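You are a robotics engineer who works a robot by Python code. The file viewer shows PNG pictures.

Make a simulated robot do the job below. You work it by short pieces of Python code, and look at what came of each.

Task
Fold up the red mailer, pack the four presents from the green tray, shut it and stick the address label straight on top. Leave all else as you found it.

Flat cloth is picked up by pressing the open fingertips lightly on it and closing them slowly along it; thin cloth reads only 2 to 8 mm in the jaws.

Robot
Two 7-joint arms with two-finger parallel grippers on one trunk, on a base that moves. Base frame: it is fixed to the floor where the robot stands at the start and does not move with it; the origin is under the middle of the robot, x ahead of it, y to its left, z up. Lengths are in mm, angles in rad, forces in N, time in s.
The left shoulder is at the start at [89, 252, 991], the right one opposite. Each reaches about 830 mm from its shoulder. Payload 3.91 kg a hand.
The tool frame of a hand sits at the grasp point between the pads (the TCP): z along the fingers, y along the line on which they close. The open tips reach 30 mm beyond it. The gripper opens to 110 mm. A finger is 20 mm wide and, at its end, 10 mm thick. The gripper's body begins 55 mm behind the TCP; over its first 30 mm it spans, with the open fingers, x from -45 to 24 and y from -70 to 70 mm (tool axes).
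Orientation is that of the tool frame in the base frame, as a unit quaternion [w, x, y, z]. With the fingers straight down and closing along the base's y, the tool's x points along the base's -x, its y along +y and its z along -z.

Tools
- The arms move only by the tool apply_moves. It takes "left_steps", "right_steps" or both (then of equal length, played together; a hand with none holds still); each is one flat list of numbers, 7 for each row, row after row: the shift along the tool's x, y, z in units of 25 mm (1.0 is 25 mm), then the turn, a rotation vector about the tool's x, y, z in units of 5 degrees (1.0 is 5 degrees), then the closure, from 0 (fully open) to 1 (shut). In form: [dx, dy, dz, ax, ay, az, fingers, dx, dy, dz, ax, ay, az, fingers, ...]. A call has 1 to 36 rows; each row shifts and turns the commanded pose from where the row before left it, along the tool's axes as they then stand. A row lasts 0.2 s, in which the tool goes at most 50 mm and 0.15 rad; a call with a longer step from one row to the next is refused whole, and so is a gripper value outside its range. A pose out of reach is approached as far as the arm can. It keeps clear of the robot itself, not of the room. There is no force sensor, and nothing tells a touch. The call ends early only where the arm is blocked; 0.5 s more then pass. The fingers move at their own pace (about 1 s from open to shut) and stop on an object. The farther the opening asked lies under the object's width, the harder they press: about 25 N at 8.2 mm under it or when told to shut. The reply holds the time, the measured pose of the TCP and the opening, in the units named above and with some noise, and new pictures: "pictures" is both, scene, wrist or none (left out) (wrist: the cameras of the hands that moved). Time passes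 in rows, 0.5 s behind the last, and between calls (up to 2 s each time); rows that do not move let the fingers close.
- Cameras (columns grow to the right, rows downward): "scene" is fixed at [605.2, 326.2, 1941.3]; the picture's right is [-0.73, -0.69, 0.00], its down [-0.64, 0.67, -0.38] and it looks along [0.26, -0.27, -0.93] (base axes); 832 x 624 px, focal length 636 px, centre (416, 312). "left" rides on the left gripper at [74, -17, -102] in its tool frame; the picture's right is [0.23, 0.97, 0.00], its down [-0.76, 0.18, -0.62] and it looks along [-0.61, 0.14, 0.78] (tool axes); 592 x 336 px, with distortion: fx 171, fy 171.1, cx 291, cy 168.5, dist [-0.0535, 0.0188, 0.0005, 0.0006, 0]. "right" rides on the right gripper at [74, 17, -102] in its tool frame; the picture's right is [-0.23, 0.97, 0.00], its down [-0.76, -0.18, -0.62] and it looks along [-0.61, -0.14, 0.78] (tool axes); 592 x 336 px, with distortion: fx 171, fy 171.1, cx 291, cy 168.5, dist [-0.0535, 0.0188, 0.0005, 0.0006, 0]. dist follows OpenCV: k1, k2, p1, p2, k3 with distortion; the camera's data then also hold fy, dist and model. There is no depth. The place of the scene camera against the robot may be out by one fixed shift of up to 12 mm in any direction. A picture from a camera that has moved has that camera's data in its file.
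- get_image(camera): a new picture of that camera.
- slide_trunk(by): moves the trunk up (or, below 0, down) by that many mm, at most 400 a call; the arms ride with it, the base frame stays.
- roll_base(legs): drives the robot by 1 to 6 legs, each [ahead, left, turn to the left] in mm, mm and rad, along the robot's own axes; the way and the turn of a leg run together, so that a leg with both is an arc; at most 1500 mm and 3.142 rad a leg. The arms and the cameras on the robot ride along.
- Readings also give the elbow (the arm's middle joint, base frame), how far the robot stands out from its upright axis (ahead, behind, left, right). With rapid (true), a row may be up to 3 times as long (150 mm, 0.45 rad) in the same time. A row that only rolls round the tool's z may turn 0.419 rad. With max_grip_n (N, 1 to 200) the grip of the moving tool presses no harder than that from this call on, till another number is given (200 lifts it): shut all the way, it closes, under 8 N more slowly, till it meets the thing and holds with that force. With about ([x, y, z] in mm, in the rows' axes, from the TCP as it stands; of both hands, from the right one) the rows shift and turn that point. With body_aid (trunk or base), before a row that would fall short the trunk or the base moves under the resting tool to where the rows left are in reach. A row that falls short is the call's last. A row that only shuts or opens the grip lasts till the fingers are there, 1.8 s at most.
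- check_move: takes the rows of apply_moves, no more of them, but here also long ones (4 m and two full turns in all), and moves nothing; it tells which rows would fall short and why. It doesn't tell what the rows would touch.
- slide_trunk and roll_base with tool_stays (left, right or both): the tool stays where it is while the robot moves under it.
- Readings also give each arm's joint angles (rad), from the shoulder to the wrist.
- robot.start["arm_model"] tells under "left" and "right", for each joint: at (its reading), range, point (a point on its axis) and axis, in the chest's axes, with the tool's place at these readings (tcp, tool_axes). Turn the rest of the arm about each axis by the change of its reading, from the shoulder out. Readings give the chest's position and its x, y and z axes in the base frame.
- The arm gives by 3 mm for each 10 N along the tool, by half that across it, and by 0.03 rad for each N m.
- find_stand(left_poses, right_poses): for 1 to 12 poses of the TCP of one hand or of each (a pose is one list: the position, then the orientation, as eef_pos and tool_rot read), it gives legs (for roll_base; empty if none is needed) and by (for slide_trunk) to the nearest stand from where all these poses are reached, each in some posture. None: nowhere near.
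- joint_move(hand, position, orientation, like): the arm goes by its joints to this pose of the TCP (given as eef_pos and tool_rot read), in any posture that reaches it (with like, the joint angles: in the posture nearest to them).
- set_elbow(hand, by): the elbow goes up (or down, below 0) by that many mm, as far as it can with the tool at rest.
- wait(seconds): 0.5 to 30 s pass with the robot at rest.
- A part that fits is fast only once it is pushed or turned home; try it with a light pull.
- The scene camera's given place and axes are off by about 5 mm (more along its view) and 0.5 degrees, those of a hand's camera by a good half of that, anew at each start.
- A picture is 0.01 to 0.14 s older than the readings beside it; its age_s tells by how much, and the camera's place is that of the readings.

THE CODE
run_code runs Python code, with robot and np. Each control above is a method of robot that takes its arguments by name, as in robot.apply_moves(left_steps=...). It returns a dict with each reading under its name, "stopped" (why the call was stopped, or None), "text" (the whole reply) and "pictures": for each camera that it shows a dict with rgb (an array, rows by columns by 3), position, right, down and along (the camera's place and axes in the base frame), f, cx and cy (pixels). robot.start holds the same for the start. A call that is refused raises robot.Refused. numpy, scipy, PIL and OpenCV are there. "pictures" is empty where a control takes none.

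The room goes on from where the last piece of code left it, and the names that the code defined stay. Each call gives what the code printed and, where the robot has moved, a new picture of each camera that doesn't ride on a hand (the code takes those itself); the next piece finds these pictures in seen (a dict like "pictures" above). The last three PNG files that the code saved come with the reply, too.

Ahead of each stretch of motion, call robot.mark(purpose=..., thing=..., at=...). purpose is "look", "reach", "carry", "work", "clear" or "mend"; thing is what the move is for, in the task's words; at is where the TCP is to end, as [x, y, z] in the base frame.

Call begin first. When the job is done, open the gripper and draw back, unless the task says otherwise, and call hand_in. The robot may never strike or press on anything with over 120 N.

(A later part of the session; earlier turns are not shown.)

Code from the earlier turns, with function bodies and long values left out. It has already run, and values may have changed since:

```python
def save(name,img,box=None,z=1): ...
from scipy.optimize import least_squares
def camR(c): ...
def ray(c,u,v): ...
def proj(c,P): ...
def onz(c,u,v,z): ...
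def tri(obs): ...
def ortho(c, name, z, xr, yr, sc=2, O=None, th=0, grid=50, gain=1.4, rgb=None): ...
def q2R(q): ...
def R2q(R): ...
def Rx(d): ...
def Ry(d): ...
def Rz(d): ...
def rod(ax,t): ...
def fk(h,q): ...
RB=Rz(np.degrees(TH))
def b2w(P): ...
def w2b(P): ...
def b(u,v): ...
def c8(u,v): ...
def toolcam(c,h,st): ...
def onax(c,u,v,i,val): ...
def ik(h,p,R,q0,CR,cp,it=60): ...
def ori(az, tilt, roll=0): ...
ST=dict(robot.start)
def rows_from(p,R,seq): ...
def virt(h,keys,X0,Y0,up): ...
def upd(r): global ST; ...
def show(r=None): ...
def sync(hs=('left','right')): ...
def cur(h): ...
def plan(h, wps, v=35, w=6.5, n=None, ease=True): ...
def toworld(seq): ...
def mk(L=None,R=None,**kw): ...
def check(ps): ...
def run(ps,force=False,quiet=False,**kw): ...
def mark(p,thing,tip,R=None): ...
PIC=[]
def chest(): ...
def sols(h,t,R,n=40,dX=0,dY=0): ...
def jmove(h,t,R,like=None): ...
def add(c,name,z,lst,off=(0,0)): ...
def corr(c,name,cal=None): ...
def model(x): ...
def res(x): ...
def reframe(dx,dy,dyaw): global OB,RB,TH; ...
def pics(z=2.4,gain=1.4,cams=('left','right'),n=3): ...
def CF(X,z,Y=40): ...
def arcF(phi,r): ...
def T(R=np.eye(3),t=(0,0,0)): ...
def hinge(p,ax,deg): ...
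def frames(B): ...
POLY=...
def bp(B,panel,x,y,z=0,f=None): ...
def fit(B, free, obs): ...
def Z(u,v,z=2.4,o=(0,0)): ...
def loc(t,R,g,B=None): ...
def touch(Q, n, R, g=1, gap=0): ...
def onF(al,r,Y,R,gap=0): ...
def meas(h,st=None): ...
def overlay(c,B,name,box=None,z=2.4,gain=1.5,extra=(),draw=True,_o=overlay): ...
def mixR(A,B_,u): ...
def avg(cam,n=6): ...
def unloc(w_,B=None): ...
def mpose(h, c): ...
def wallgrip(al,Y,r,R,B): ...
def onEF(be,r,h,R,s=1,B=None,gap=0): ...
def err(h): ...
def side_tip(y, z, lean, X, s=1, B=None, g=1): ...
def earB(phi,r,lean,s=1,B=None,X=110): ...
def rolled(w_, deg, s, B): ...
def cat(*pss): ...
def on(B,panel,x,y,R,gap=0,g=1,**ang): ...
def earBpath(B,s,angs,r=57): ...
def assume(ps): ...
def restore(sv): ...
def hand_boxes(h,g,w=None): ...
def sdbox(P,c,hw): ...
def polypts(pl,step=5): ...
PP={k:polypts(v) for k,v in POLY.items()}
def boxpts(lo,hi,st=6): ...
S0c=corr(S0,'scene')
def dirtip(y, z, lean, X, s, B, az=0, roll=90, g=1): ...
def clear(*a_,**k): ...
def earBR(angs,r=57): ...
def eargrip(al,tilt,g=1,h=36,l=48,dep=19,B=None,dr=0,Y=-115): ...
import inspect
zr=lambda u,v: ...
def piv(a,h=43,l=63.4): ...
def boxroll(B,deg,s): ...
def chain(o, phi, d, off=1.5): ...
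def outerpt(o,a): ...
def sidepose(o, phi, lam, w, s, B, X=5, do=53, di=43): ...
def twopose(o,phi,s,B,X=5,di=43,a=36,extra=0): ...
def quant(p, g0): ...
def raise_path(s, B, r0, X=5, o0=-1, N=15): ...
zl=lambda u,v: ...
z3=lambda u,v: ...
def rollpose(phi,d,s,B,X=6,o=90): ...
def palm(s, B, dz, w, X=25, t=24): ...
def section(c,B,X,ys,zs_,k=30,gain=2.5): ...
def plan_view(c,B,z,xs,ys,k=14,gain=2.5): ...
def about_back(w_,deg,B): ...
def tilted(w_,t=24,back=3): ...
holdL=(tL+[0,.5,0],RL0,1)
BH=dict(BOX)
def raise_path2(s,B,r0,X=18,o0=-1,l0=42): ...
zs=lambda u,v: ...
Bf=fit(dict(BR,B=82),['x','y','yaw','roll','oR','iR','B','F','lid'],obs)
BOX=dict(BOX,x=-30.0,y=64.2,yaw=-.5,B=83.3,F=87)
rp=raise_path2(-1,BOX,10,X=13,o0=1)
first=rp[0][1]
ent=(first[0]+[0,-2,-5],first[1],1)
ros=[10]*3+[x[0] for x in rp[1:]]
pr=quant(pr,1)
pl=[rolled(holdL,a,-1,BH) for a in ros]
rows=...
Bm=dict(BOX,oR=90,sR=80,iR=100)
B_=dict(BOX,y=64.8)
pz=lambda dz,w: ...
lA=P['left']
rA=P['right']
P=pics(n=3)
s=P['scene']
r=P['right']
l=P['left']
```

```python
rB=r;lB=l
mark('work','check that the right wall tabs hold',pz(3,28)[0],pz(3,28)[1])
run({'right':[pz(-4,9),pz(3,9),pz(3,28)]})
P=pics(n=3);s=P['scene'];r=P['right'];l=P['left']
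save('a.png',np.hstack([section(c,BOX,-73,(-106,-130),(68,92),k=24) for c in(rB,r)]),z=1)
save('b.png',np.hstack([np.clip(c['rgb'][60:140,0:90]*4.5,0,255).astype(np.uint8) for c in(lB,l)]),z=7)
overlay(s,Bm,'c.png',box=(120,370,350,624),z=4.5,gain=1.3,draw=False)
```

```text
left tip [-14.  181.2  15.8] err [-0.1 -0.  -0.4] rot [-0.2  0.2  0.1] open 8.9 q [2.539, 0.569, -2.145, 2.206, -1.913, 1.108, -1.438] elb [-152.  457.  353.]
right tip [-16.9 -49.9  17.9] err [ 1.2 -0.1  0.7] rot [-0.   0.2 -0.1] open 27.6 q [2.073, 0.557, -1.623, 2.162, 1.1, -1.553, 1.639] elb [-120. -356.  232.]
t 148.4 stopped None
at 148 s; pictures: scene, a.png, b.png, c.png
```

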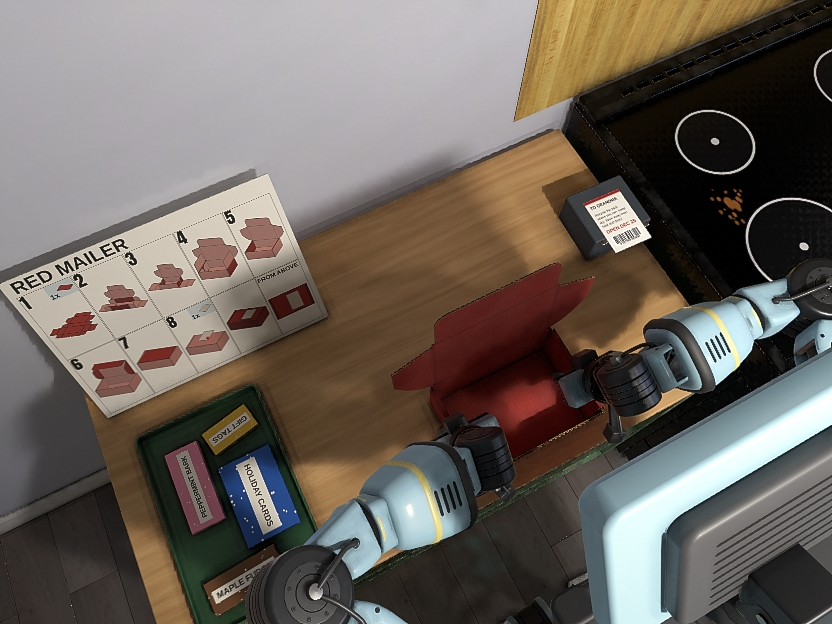

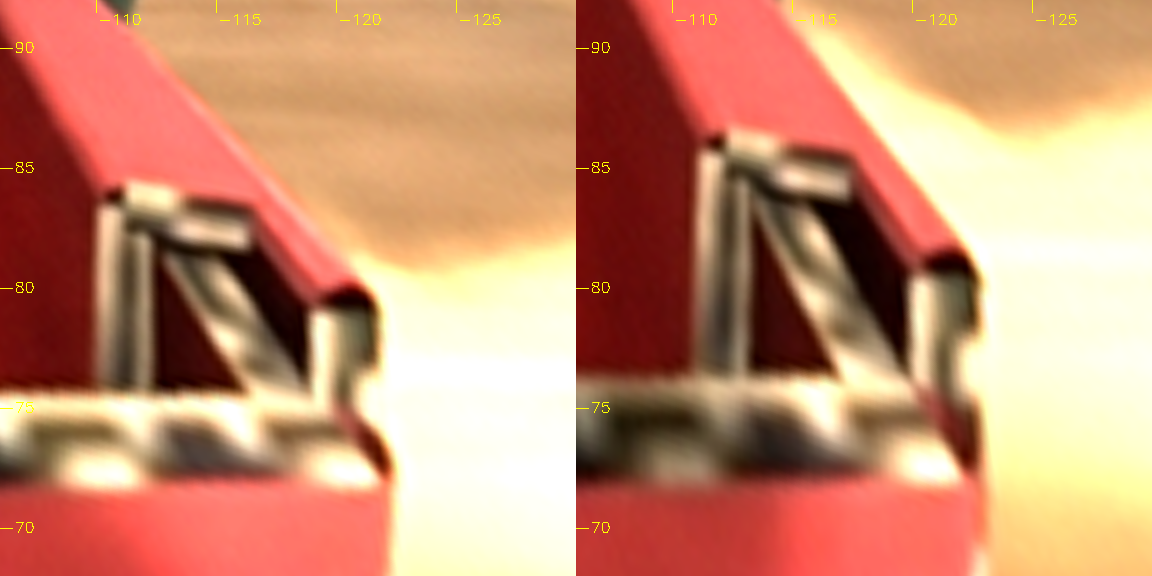

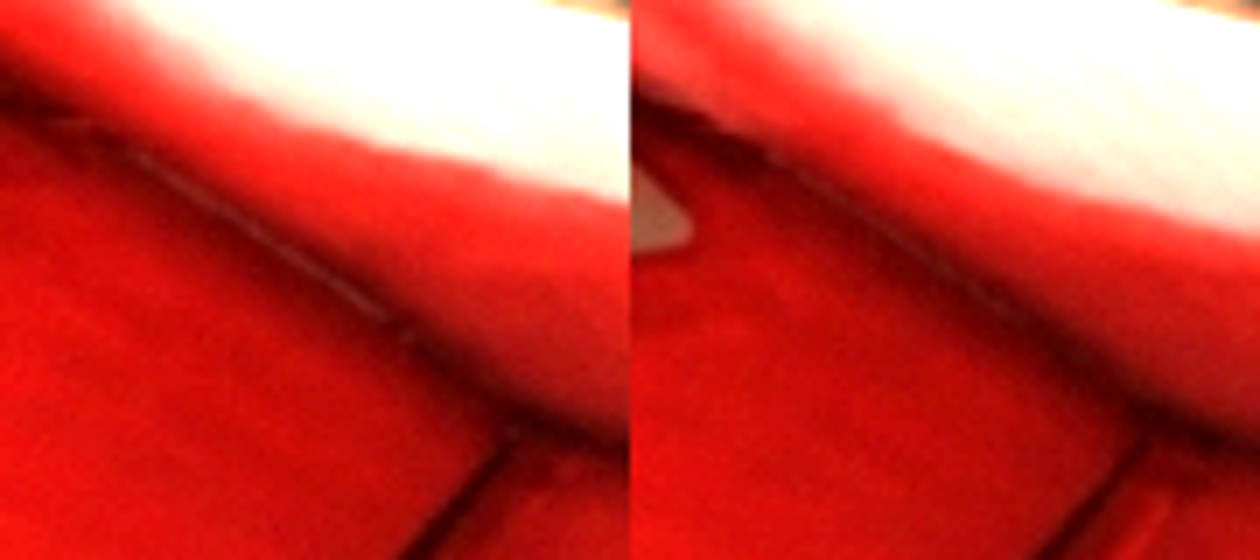

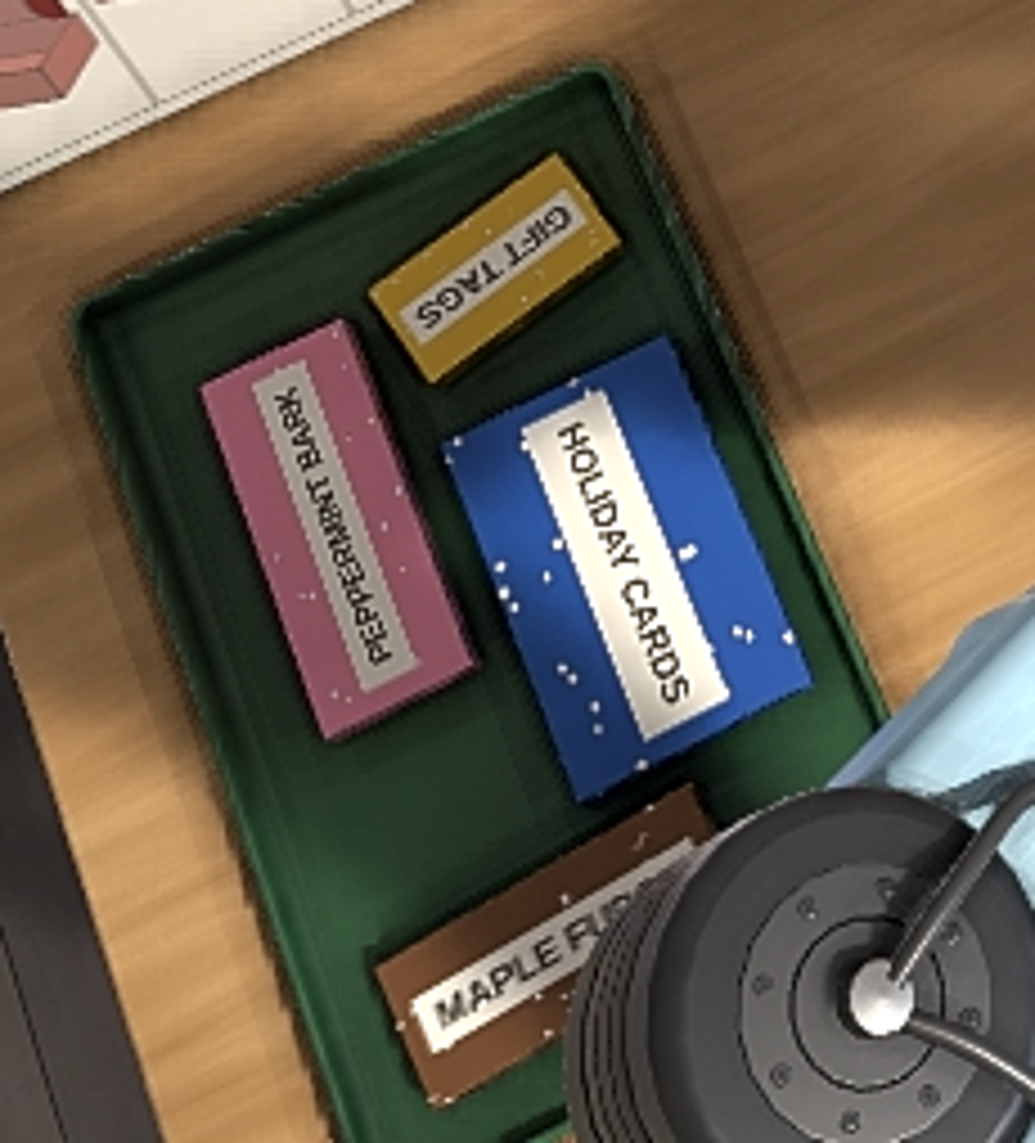

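```python
BOX=dict(BOX,oR=90,sR=80,iR=100,oL=90,sL=80,iL=100)
overlay(PIC[35]['left'],BOX,'a.png',box=(370,150,592,336),z=5.5,gain=1.0,draw=False)
overlay(PIC[38]['left'],BOX,'b.png',box=(420,160,592,290),z=7,gain=1.0,draw=False)
save('c.png',np.clip(S0c['rgb'][370:624,120:350]*1.3,0,255).astype(np.uint8),z=4.5)
```

```text
at 148 s; pictures: a.png, b.png, c.png
```

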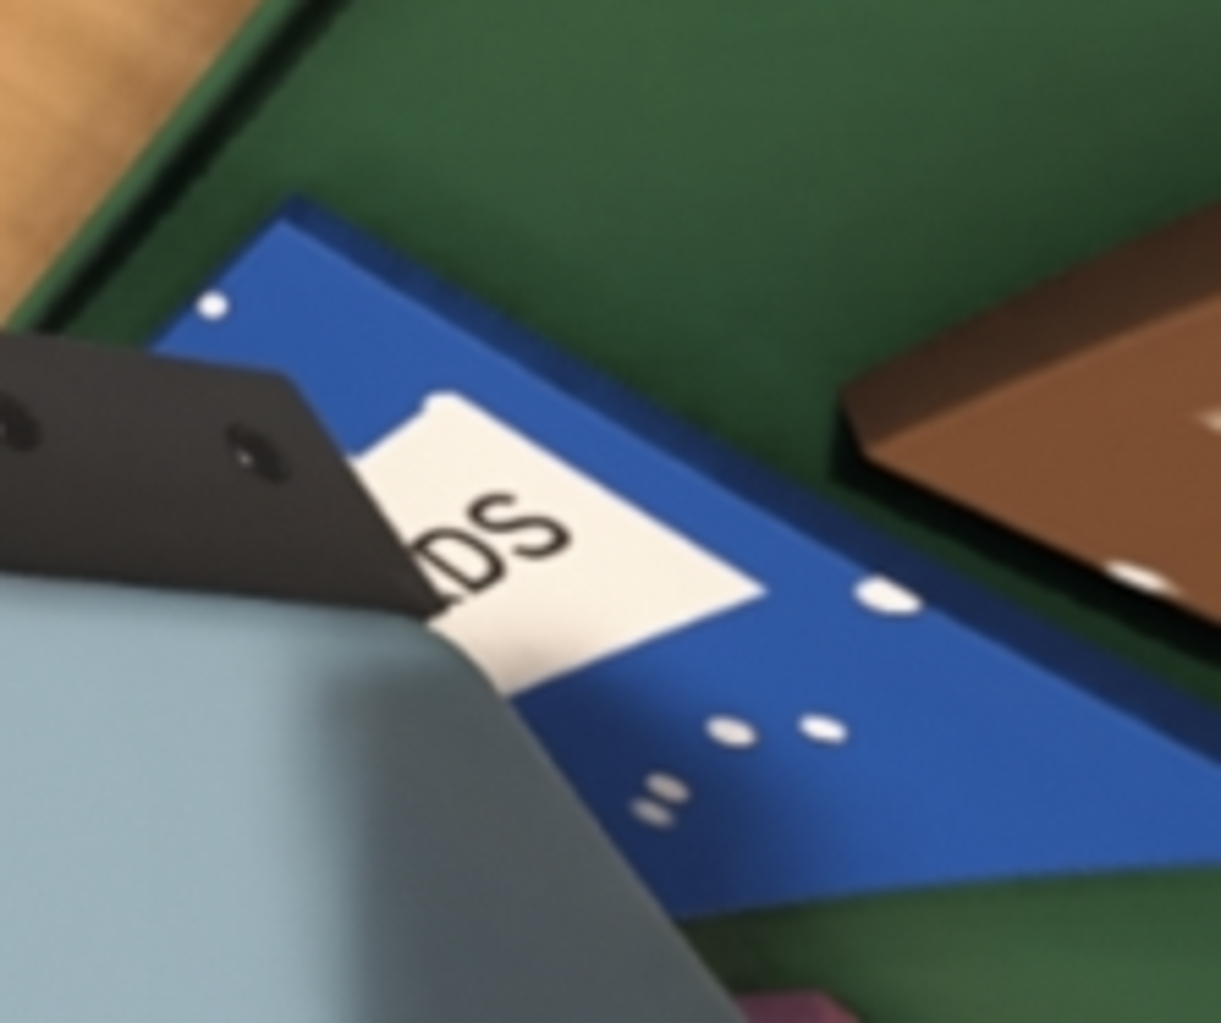

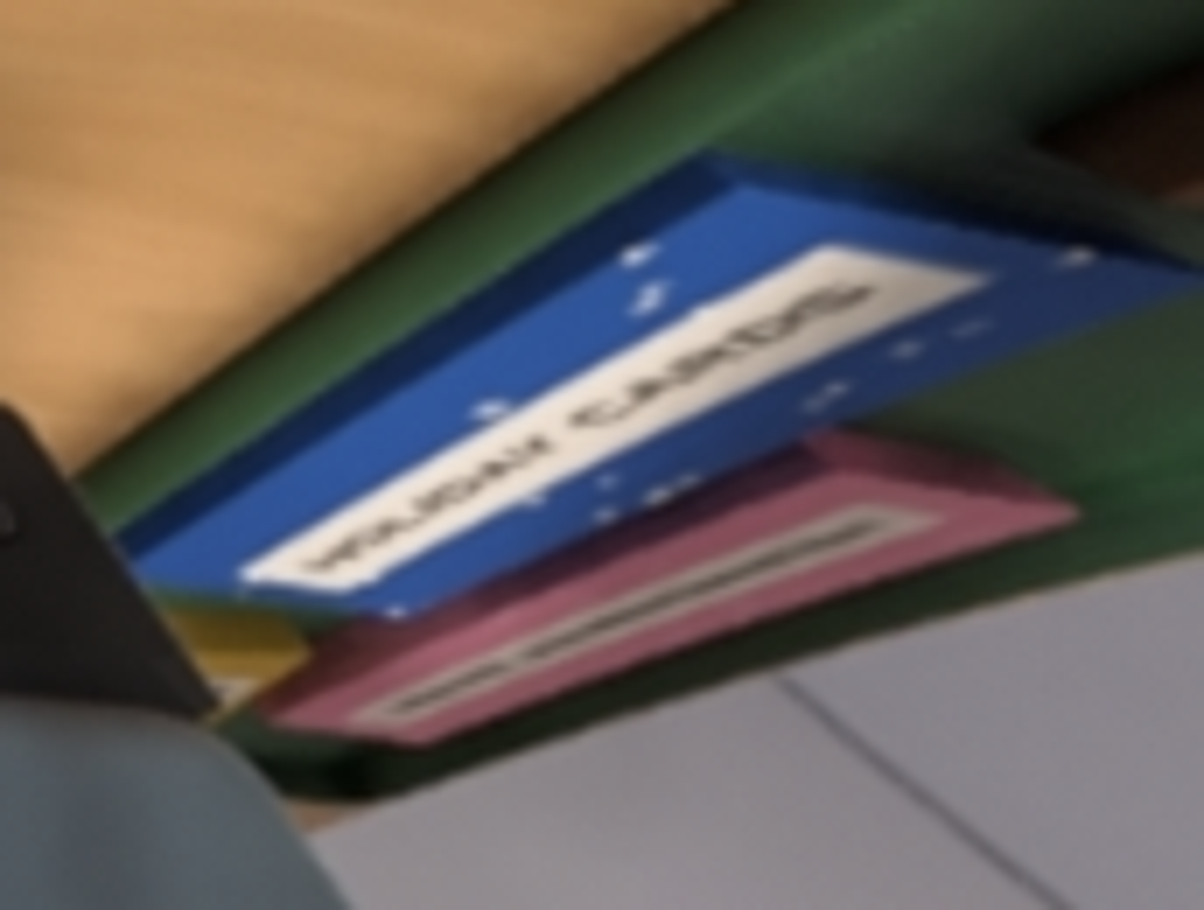

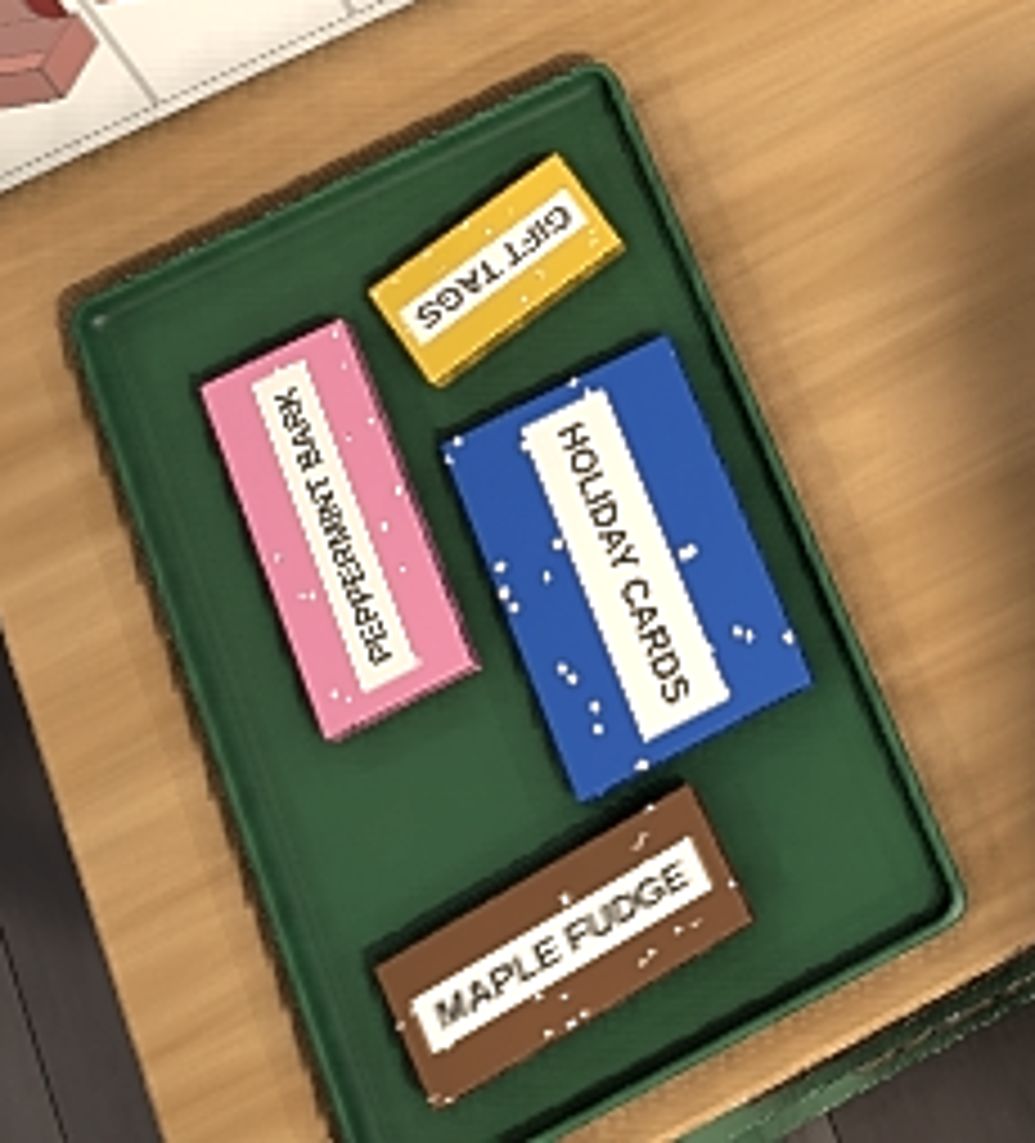

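```python
zs=lambda u,v:Z(u,v,4.5,(120,370));za=lambda u,v:Z(u,v,5.5,(370,150));zb=lambda u,v:Z(u,v,7,(420,160))
la=PIC[35]['left'];lb=PIC[38]['left']
def cuboid(p,sx,sy,top=1):
    x,y,a,L,W,zt,zb_=p;return np.array([x,y,0])+Rz(a)@np.array([sx*L/2,sy*W/2,0])+[0,0,zt if top else zb_]
def fitc(p0,obs,name):
    def rs(p): return np.concatenate([proj(c,b2w(cuboid(p,*k)))[0]-uv for c,k,uv in obs]+[(p-np.array(p0))*np.array([0,0,0,0,0,.01,.05])])
    s_=least_squares(rs,p0,loss='soft_l1');print(name,s_.x.round(1),np.linalg.norm(s_.fun[:2*len(obs)].reshape(-1,2),axis=1).round(1));return s_.x
PR={}
PR['blue']=fitc([30,505,0,140,92,16,3],[(s,(1,-1),zs(667,335)),(s,(-1,-1),zs(812,683)),(s,(-1,1),zs(578,798)),(s,(1,1),zs(443,443)),(la,(-1,-1),za(283,219)),(la,(-1,-1,0),za(298,194)),(lb,(-1,-1),zb(738,187)),(lb,(-1,-1,0),zb(708,150)),(lb,(1,1),zb(395,620))],'blue')
PR['pink']=fitc([92,595,0,140,58,22,3],[(s,(1,-1),zs(341,318)),(s,(-1,-1),zs(470,658)),(s,(-1,1),zs(325,736)),(s,(1,1),zs(200,386)),(s,(-1,-1,0),zs(482,668)),(lb,(-1,1),zb(1082,515)),(lb,(1,1),zb(420,745)),(lb,(1,-1),zb(262,720)),(lb,(-1,-1),zb(835,468))],'pink')
PR['brown']=fitc([-80,570,90,118,52,22,3],[(s,(-1,-1),zs(686,783)),(s,(1,-1),zs(374,968)),(s,(1,1),zs(432,1106)),(s,(-1,1),zs(750,919)),(la,(-1,-1),za(868,457)),(la,(-1,-1,0),za(840,395))],'brown')
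PR['yellow']=fitc([153,508,80,85,52,20,3],[(s,(-1,-1),zs(556,152)),(s,(-1,1),zs(622,241)),(s,(1,1),zs(431,382)),(s,(1,-1),zs(368,291)),(lb,(1,1),zb(312,655)),(s,(1,1,0),zs(440,389))],'yellow')
for nm,(u,v) in dict(far_r=(610,65),near_r=(965,905),far_l=(75,305)).items():
    print(nm,w2b(onz(s,zs(u,v),850+16)).round(0) if True else '')
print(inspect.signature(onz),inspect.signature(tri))
```

```text
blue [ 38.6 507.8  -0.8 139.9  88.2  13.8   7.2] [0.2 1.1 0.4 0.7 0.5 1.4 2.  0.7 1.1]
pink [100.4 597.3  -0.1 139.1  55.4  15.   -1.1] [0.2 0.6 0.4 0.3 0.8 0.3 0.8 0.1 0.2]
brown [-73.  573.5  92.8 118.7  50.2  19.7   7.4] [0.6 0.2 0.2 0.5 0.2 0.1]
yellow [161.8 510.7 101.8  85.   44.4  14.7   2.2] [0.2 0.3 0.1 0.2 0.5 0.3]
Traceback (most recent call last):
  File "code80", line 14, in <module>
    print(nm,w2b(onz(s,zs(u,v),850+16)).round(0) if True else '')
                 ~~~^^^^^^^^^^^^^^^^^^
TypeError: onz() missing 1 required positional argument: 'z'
at 148 s; pictures: none, as the robot has not moved
```

```python
BOX=dict(BOX,x=-30.0,y=64.6,yaw=-.5,B=83.5,F=87,lid=0,tuck=0,wL=0,wR=0)
def winggrip(B,s,g=1,u=102,v=38,beta=12,back=0):
    # pinch on a wing from its top edge, camera toward the lid's middle
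    f=frames(B)['wL' if s>0 else 'wR'];M=f[:3,:3];b=np.radians(beta)
    z=-(M[:,0]*np.cos(b)+s*M[:,1]*np.sin(b));x=M[:,0]*np.sin(b)-s*M[:,1]*np.cos(b)
    return ((f@np.array([154.5+u,s*(106.5+v),0,1]))[:3]-back*z,np.stack([x,np.cross(z,x),z],1),g)
for h,sg in(('left',1),('right',-1)):
    for st in(dict(),dict(wL=45,wR=45),dict(wL=97,wR=97),dict(wL=95,wR=95,B=89.5,lid=46)):
        Bm=dict(BOX,**st);p=winggrip(Bm,sg,.975);print(h,st,p[0].round(0),(p[0]-220*p[1][:,2]).round(0),[c for c in clear(h,p,Bm,lim=14) if not(c[0][:3] in('tip','fin') and c[1][0]=='w')])
def pickpose(n,w,z,dx=0,tilt=0):
    p=PR[n];a=p[2];R=Rz(a)@ori(0,tilt);return (np.array([p[0],p[1],z])+Rz(a)@np.array([dx,0,0]),R,1-w/110)
def placepose(n,w,z,X=8,dx=0,tilt=0): return loc([X,dx,z],Rz(90)@ori(0,tilt),1-w/110,BOX)
tL,RL0,_=cur('left');tR,RR0,_=cur('right')
pb=pickpose('blue',98,6,dx=-18);hov=(pb[0]+[0,0,45],pb[1],pb[2])
Lw=[(tL-70*RL0[:,2],RL0,.75),(np.array([-38,245,118.]),mixR(RL0,hov[1],.3),.6),(np.array([5,440,100.]),mixR(RL0,hov[1],.85),hov[2]),hov]
wr=winggrip(BOX,-1,1-36/110,back=48)
Rw=[(tR-70*RR0[:,2],RR0,.75),(np.array([-35,-85,160.]),mixR(RR0,wr[1],.3),.75),(np.array([15,-100,235.]),mixR(RR0,wr[1],.75),.75),wr]
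ps=mk(L=Lw,R=Rw,v=40,w=8);N=len(ps['left'])
ps['left']=[(a,b,.75 if i<3 else hov[2]) for i,(a,b,c) in enumerate(ps['left'])];ps['right']=[(a,b,cur('right')[2] if i<5 else wr[2]) for i,(a,b,c) in enumerate(ps['right'])]
for i in range(N): print(i,ps['left'][i][0].round(0),clear('left',ps['left'][i],BOX,lim=8),ps['right'][i][0].round(0),clear('right',ps['right'][i],BOX,lim=8))
psA=cat({'left':[(tL,RL0,.75)],'right':[cur('right')]},ps);print(check(psA))
up=lambda p,dz:(p[0]+[0,0,dz],p[1],p[2])
for n in PR:
    W=[hov,up(pickpose(n,70,6),100),pickpose(n,70,6),up(pickpose(n,70,6),100),placepose(n,70,110),placepose(n,70,6)]
    print(n,check({'left':psA['left'][::3]+W,'right':psA['right'][::3]+[wr]*6}))
W=[winggrip(dict(BOX,**st),1) for st in(dict(),dict(wL=45),dict(wL=97),dict(wL=95,B=89.5,lid=23),dict(wL=95,B=89.5,lid=46))]
W2=[winggrip(dict(BOX,**st),-1) for st in(dict(),dict(wR=45),dict(wR=97),dict(wR=95,B=89.5,lid=23),dict(wR=95,B=89.5,lid=46))]
print('wings',check({'left':psA['left'][::3]+[placepose(n,70,110)]+W,'right':psA['right'][::3]+[wr]+W2}))
```

```text
left {} [ 68. 208. 181.] [ 92. 254. 395.] []
left {'wL': 45, 'wR': 45} [ 41. 197. 184.] [ 33. 230. 401.] []
left {'wL': 97, 'wR': 97} [ 30. 166. 185.] [  9. 161. 404.] []
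left {'wL': 95, 'wR': 95, 'B': 89.5, 'lid': 46} [-52. 168. 125.] [-237.  166.  243.] []
right {} [ 65. -81. 181.] [  89. -127.  395.] []
right {'wL': 45, 'wR': 45} [ 39. -69. 184.] [  31. -102.  401.] []
right {'wL': 97, 'wR': 97} [ 28. -38. 185.] [  7. -32. 404.] []
right {'wL': 95, 'wR': 95, 'B': 89.5, 'lid': 46} [-53. -38. 125.] [-239.  -33.  243.] []
0 [-24. 181.  34.] [('tip-', 'eFL', 8.0), ('fin-', 'eFL', 8.0), ('fin-', 'sL', 6.6), ('tip-', 'iL', 6.5), ('fin-', 'iL', 6.6)] [-30. -50.  39.] []
1 [-37. 181.  60.] [('tip-', 'eFL', 8.0), ('tip-', 'sL', 6.6), ('fin-', 'sL', 6.7), ('tip-', 'iL', 6.6), ('fin-', 'iL', 6.7)] [-45. -50.  71.] []
2 [-42. 182.  81.] [('tip-', 'sL', 6.5), ('tip-', 'iL', 6.5)] [-46. -51.  96.] []
3 [-42. 196.  99.] [] [-44. -60. 117.] []
4 [-40. 225. 114.] [] [-41. -72. 135.] []
5 [-37. 252. 118.] [] [-37. -82. 152.] []
6 [-34. 278. 117.] [] [-33. -87. 167.] []
7 [-28. 304. 116.] [] [-28. -90. 183.] []
8 [-22. 332. 114.] [] [-21. -94. 199.] []
9 [-15. 359. 112.] [] [-13. -96. 214.] []
10 [ -8. 387. 109.] [] [ -4. -98. 226.] []
11 [ -2. 413. 105.] [] [   7. -100.  233.] []
12 [  4. 437. 101.] [] [  17. -100.  235.] []
13 [ 10. 460.  92.] [] [ 31. -99. 235.] []
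14 [ 15. 482.  76.] [] [ 48. -96. 233.] []
15 [ 18. 499.  60.] [] [ 62. -93. 230.] []
16 [ 21. 508.  51.] [] [ 70. -91. 228.] []
every row is in reach
blue every row is in reach
pink left hand would fall short: row 8, 9, 10 (row 8: joint 7 at its end (1 is at the shoulder); short by 54.0 mm and 0.0 rad; another posture of the arm reaches the last pose; with body_aid the robot looks for a place from which the rows are in reach)
brown every row is in reach
yellow every row is in reach
wings left hand would fall short: row 12 (row 12: joint 4 at its end (1 is at the shoulder); short by 20.0 mm and 0.14 rad; the last pose is in reach with the trunk moved by 100.0 mm; with body_aid the robot looks for a place from which the rows are in reach)
right hand would fall short: row 9, 10, 11, 12 (row 9: joint 1, 7 at its end (1 is at the shoulder); short by 4.0 mm and 0.07 rad; the last pose is in reach with the trunk moved by 50.0 mm; with body_aid the robot looks for a place from which the rows are in reach)
at 148 s; pictures: scene
```

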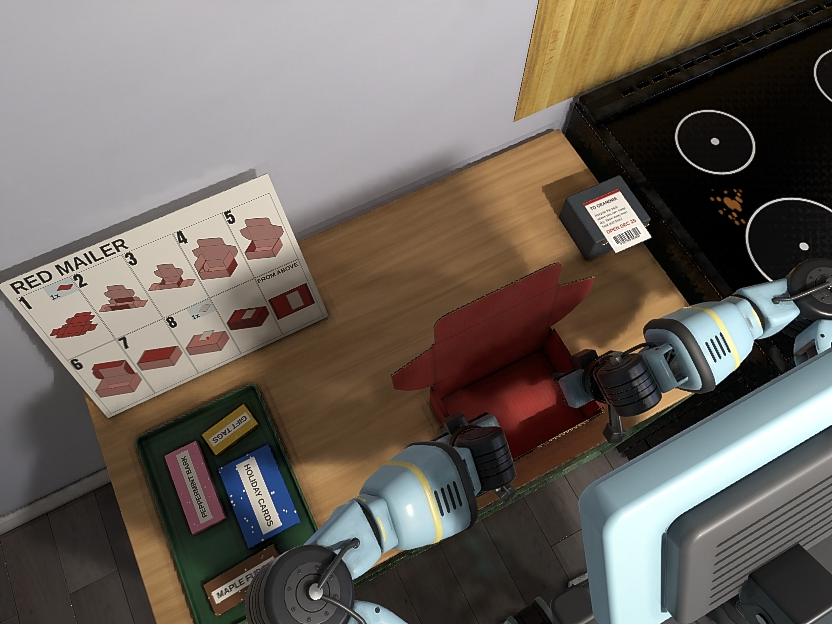

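```python
def wpose(w_): return [float(x) for x in b2w(w_[0]-30*w_[1][:,2])]+[float(x) for x in R2q(RB@w_[1])]
def labelR(pitch=0,cam='left',yaw=0):
    z=np.array([np.cos(np.radians(pitch)),0,-np.sin(np.radians(pitch))]);x=np.array([0,1. if cam=='left' else -1.,0]);return Rz(yaw)@np.stack([x,np.cross(z,x),z],1)
tuckL=[loc([-61,40,217],ori(0,8,90),.5,BOX),loc([-51,40,146],ori(0,8,90),.5,BOX),loc([-50,40,82],ori(0,30,90),.5,BOX)]
labR=[(np.array([135,-272,76.]),labelR(0),1),loc([-42,-19,96],labelR(8),1,BOX)]
print(robot.find_stand(left_poses=[wpose(p) for p in W+tuckL],right_poses=[wpose(p) for p in W2+labR]))
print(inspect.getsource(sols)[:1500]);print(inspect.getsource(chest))
print({h:[j['range'] for j in robot.start['arm_model'][h]['joints']] for h in('left','right')} if 'joints' in robot.start['arm_model']['left'] else robot.start['arm_model']['left'])
print([k for k in ST])
```

```text
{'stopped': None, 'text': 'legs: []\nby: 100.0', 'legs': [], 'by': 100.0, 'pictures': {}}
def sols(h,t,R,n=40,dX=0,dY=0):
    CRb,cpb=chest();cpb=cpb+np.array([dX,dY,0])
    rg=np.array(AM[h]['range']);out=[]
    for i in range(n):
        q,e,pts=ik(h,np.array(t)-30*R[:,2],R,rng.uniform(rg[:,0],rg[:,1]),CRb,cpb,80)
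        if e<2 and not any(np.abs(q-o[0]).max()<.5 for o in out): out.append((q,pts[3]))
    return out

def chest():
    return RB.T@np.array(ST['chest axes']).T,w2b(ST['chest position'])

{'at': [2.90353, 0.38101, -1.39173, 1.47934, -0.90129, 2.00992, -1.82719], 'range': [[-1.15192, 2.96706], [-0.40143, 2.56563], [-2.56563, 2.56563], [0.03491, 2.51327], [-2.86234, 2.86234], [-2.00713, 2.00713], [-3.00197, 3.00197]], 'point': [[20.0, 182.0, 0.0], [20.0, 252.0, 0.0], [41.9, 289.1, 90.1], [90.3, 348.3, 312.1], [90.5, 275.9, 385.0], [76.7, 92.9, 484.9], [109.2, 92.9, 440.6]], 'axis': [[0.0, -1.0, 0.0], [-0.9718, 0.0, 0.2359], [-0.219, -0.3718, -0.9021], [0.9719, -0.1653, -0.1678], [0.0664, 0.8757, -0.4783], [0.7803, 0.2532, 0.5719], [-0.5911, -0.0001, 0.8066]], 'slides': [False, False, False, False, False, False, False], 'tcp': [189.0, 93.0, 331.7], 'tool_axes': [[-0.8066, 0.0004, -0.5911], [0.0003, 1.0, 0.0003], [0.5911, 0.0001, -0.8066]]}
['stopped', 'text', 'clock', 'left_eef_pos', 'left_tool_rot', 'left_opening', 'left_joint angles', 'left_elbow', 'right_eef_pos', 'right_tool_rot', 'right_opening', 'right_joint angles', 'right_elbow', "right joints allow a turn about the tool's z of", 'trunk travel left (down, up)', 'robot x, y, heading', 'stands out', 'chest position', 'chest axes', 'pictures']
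at 148 s; pictures: scene
```

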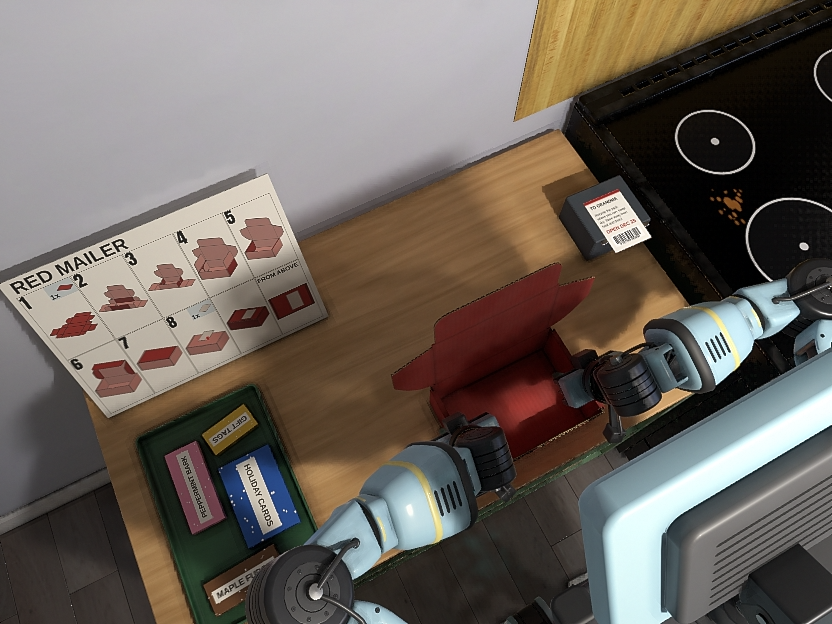

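```python
wait_R=(np.array([-5,-195,130.]),Rz(-60)@ori(0,5),wr[2])
Rw=[(tR-70*RR0[:,2],RR0,.75),(np.array([-42,-80,118.]),mixR(RR0,wait_R[1],.3),.75),wait_R]
ps=mk(L=Lw,R=Rw,v=42,w=8);N=len(ps['left'])
ps['left']=[(a,b,.75 if i<3 else hov[2]) for i,(a,b,c) in enumerate(ps['left'])];ps['right']=[(a,b,cur('right')[2] if i<8 else wr[2]) for i,(a,b,c) in enumerate(ps['right'])]
print([x for i in range(N) for x in clear('right',ps['right'][i],BOX,lim=5)+clear('left',ps['left'][i],BOX,lim=5)])
mark('reach','holiday cards',pb[0],pb[1])
run({'left':[(tL,RL0,.75)]},quiet=True)
run(ps)
P=pics();s=P['scene'];r=P['right'];l=P['left']
def pdraw(c,name,box=None,z=2.4,gain=1.2,PRs=None):
    import cv2
    b=box or (0,0,c['rgb'].shape[1],c['rgb'].shape[0]);im=cv2.resize(np.clip(c['rgb'][b[1]:b[3],b[0]:b[2]]*gain,0,255).astype(np.uint8),None,fx=z,fy=z,interpolation=cv2.INTER_CUBIC)
    for p in (PRs or PR).values():
        C=[cuboid(p,*k) for k in((1,1),(1,-1),(-1,-1),(-1,1),(1,1))]
        Q=np.concatenate([np.linspace(a,b_,12) for a,b_ in zip(C,C[1:])]);W_=np.array([b2w(q) for q in Q])
        if (((W_-c['position'])@c['along'])<15).any(): continue
        uv=(np.asarray(proj(c,W_))-b[:2]+.5)*z-.5
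        if np.abs(uv).max()<5000: cv2.polylines(im,[np.int32(uv*8)],False,(0,255,255),1,cv2.LINE_AA,3)
    save(name,im,z=1)
pdraw(l,'a.png');overlay(s,BOX,'b.png',box=(380,240,690,500),z=4,gain=1.7)
```

```text
[]
left tip [ 18.8 509.7  51.3] err [-1.8  1.8  0.3] rot [-0.2 -0.   0.4] open 98.4 q [2.501, 1.166, -2.014, 1.573, -1.414, 1.496, -2.789] elb [-277.  591.  287.]
right tip [  -4.3 -196.   130.2] err [ 0.6 -0.9  0.2] rot [-0.1 -0.   0.5] open 35.8 q [2.307, 0.831, -1.494, 1.894, 1.7, -1.789, 2.122] elb [-177. -430.  291.]
t 152.1 stopped None
at 152 s; pictures: scene, a.png, b.png
```

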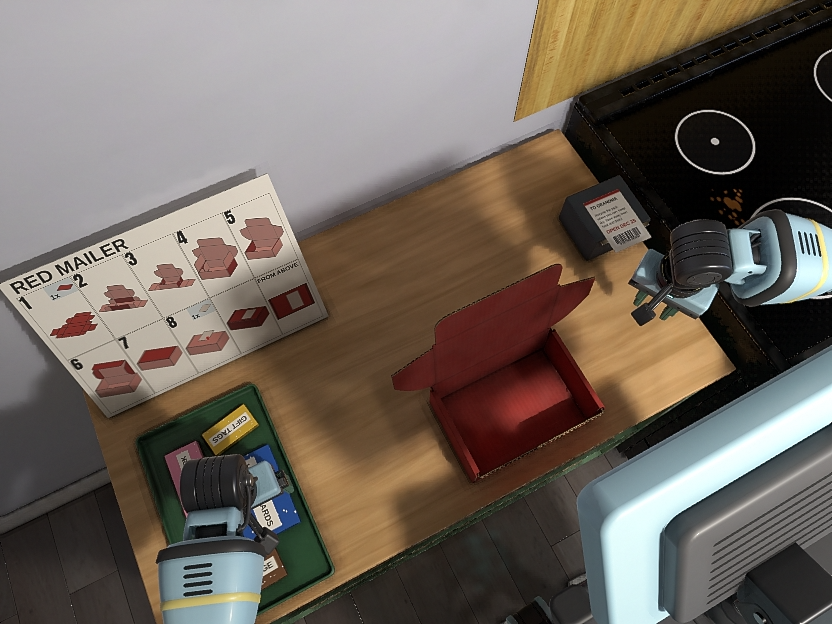

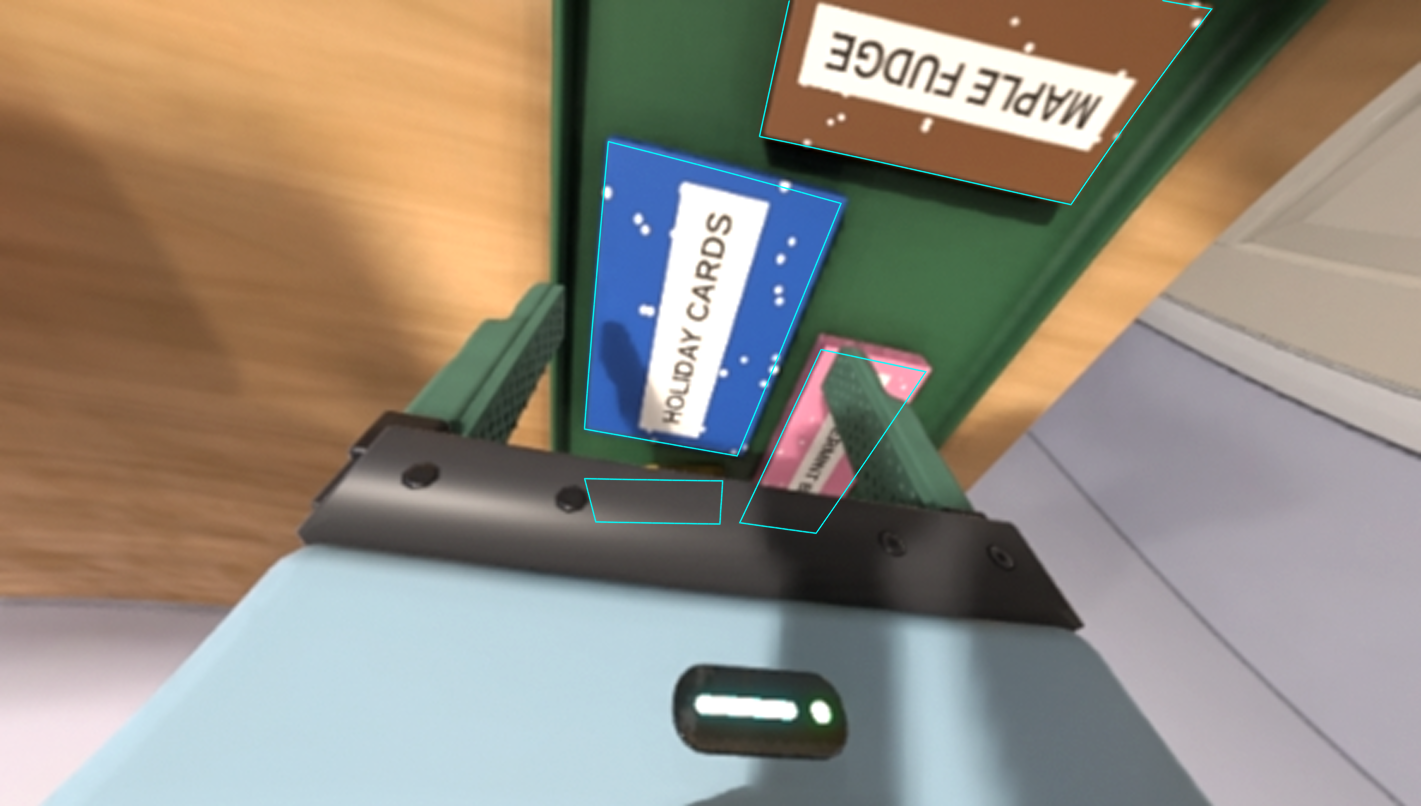

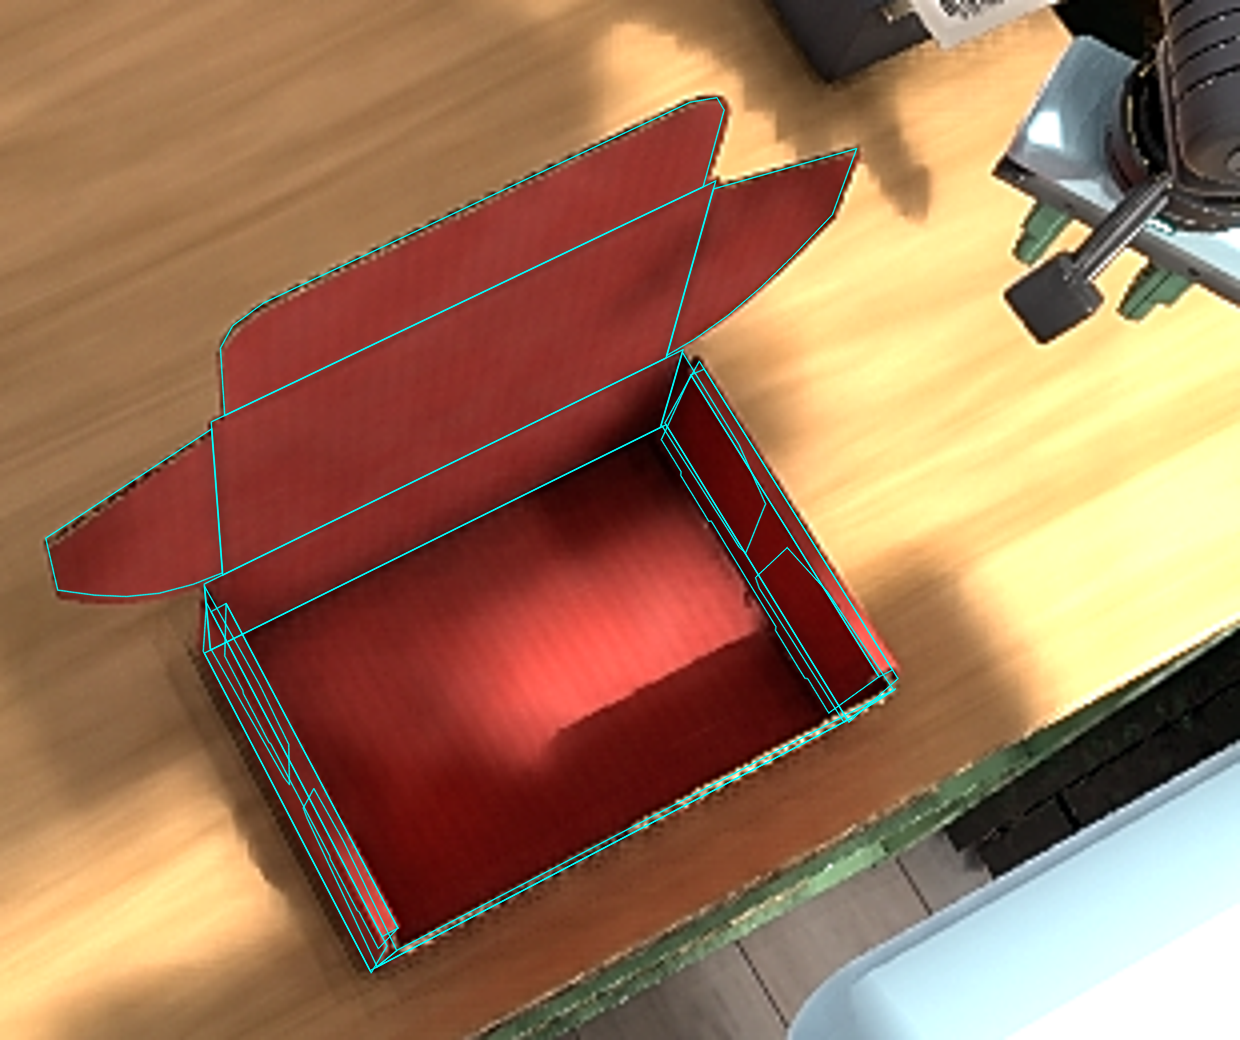

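```python
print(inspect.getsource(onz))
def at_z(c,uv,z):
    o=w2b(np.array(c['position']));d=RB.T@np.ravel(ray(c,*uv));return o+d*(z-o[2])/d[2]
for z in(3,8,13): print(z,[at_z(l,zr(u,200),z).round(1) for u in(552,562,574)])
zs=lambda u,v:Z(u,v,4.5,(120,370))
PR['blue']=fitc(PR['blue'],[(S0c,(1,-1),zs(667,335)),(S0c,(-1,-1),zs(812,683)),(S0c,(-1,1),zs(578,798)),(S0c,(1,1),zs(443,443)),(l,(-1,-1),zr(608,141)),(l,(-1,1),zr(846,203)),(l,(1,1),zr(740,457)),(l,(1,-1),zr(584,430)),(la,(-1,-1),za(283,219)),(la,(-1,-1,0),za(298,194)),(lb,(-1,-1),zb(738,187)),(lb,(-1,-1,0),zb(708,150))],'blue')
PR['pink']=fitc(PR['pink'],[(S0c,(1,-1),zs(341,318)),(S0c,(-1,-1),zs(470,658)),(S0c,(-1,1),zs(325,736)),(S0c,(1,1),zs(200,386)),(lb,(-1,1),zb(1082,515)),(lb,(1,1),zb(420,745)),(lb,(1,-1),zb(262,720)),(lb,(-1,-1),zb(835,468)),(l,(-1,1),zr(931,369)),(l,(-1,-1,0),zr(820,334)),(l,(-1,1,0),zr(923,355))],'pink')
print(np.round(cuboid(PR['blue'],-.26,-1),1),np.round(cuboid(PR['blue'],-.26,1),1))
```

```text
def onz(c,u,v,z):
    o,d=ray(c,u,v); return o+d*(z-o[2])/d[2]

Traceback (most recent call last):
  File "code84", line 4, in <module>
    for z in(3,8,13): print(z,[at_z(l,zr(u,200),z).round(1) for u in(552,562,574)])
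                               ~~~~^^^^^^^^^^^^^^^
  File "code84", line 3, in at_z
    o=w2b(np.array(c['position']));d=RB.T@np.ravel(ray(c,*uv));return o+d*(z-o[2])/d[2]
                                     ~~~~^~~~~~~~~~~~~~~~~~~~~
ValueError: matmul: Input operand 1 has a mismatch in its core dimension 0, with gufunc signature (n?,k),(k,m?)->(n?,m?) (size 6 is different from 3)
at 152 s; pictures: none, as the robot has not moved
```

```python
def at_z(c,uv,z): return w2b(onz(c,uv[0],uv[1],b2w(np.array([0,0,z]))[2]))
for z in(3,8,13): print(z,[at_z(l,zr(u,200),z).round(1) for u in(552,562,574)])
zs=lambda u,v:Z(u,v,4.5,(120,370))
PR['blue']=fitc(PR['blue'],[(S0c,(1,-1),zs(667,335)),(S0c,(-1,-1),zs(812,683)),(S0c,(-1,1),zs(578,798)),(S0c,(1,1),zs(443,443)),(l,(-1,-1),zr(608,141)),(l,(-1,1),zr(846,203)),(l,(1,1),zr(740,457)),(l,(1,-1),zr(584,430)),(la,(-1,-1),za(283,219)),(la,(-1,-1,0),za(298,194)),(lb,(-1,-1),zb(738,187)),(lb,(-1,-1,0),zb(708,150))],'blue')
PR['pink']=fitc(PR['pink'],[(S0c,(1,-1),zs(341,318)),(S0c,(-1,-1),zs(470,658)),(S0c,(-1,1),zs(325,736)),(S0c,(1,1),zs(200,386)),(lb,(-1,1),zb(1082,515)),(lb,(1,1),zb(420,745)),(lb,(1,-1),zb(262,720)),(lb,(-1,-1),zb(835,468)),(l,(-1,1),zr(931,369)),(l,(-1,-1,0),zr(820,334)),(l,(-1,1,0),zr(923,355))],'pink')
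print(np.round(cuboid(PR['blue'],-.26,-1),1),np.round(cuboid(PR['blue'],-.26,1),1))
```

```text
3 [array([ -4.9, 442.5,   3. ]), array([ -5.8, 446.5,   3. ]), array([ -6.8, 451.3,   3. ])]
8 [array([ -6.3, 443.9,   8. ]), array([ -7.1, 447.8,   8. ]), array([ -8.1, 452.5,   8. ])]
13 [array([ -7.7, 445.4,  13. ]), array([ -8.5, 449.2,  13. ]), array([ -9.5, 453.7,  13. ])]
blue [ 38.7 508.7  -0.7 140.1  89.6  14.    7.1] [0.5 1.2 1.4 0.8 0.3 0.8 0.7 0.6 0.3 1.3 2.1 0.7]
pink [100.2 598.3  -0.4 139.9  56.2  14.2   2.8] [0.1 1.3 1.1 0.5 1.1 1.1 0.4 0.8 1.5 1.4 2.2]
[ 19.9 464.1  14. ] [ 21.  553.8  14. ]
at 152 s; pictures: none, as the robot has not moved
```

```python
def carry(n,pk,pl_,zc=114):
    a=up(pk,30);mid=mixR(pk[1],pl_[1],.55)
    return [(a[0],pk[1],1),(np.array([.45*pk[0][0]+.55*(pl_[0][0]-15),.6*pk[0][1]+.4*330,zc-18]),mid,1),(np.array([pl_[0][0]-8,310,zc]),pl_[1],1),(np.array([pl_[0][0]-2,pl_[0][1]+45,zc]),pl_[1],1),(np.array([pl_[0][0],pl_[0][1]+3,zc-28]),pl_[1],1),(pl_[0]+[0,0,14],pl_[1],1),(pl_[0],pl_[1],1)]
def held_clear(n,rows,pk,B):
    p=PR[n];g=np.array(np.meshgrid(np.linspace(-1,1,15),np.linspace(-1,1,9))).reshape(2,-1).T
    Q=np.array([cuboid(p,a,b)*[1,1,0]+[0,0,z] for a,b in g for z in(3,p[5])]);Q=(Q-pk[0])@pk[1];f=frames(B)
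    Bp=np.concatenate([(PP[k]@f[k].T)[:,:3] for k in POLY if k!='floor']);from scipy.spatial import cKDTree;T_=cKDTree(Bp)
    return [round(float(T_.query(Q@R.T+t)[0].min())) for t,R,_ in rows]
pb=pickpose('blue',98,6.5,dx=-21);pb=(pb[0]+[0,1,0],pb[1],cur('left')[2])
pc=placepose('blue',100,6,X=6,dx=-21)
run(mk(L=[up(pb,15),pb],v=18))
if err('left')[2]<3:
    run({'left':[(pb[0],pb[1],1)]},quiet=True,max_grip_n=12);robot_r=upd(robot.wait(seconds=.5));print('opening',ST['left_opening'])
    if 84<ST['left_opening']<93:
        ps=mk(L=carry('blue',pb,pc),v=42,w=8)
        print(held_clear('blue',ps['left'],pb,BOX),[x for p in ps['left'] for x in clear('left',p,BOX,lim=6,w=89) if x[1] not in('table','floor','tray')])
        mark('carry','holiday cards',pc[0],pc[1]);run(ps)
P=pics();s=P['scene'];l=P['left'];pdraw(l,'a.png',gain=1.6)
```

```text
left tip [ 15.4 510.9   6.4] err [-2.3  1.  -0.1] rot [-0.2 -0.   0.3] open 98.4 q [2.414, 1.178, -2.026, 1.593, -1.454, 1.401, -2.779] elb [-281.  594.  273.]
right tip [  -4.3 -195.6  130.1] err [ 0.7 -0.5  0.1] rot [-0.2  0.   0.5] open 35.8 q [2.307, 0.829, -1.494, 1.895, 1.7, -1.789, 2.122] elb [-177. -430.  291.]
t 153.3 stopped None
opening 88.9
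[247, 243, 235, 222, 207, 191, 175, 159, 143, 126, 108, 90, 72, 56, 47, 30, 29, 29, 29, 28, 34, 30, 26, 24] []
left tip [-22.6  45.    8.2] err [1.4 1.7 2.2] rot [-0.5 -0.2  0.1] open 88.9 q [2.405, 0.166, -1.97, 1.677, -1.292, 1.201, -0.188] elb [-103.  325.  332.]
right tip [  -4.2 -195.6  130.2] err [ 0.8 -0.5  0.2] rot [-0.2  0.   0.3] open 35.8 q [2.304, 0.829, -1.496, 1.895, 1.698, -1.787, 2.122] elb [-178. -433.  293.]
t 160.2 stopped None
at 160 s; pictures: scene, b.png, a.png
```

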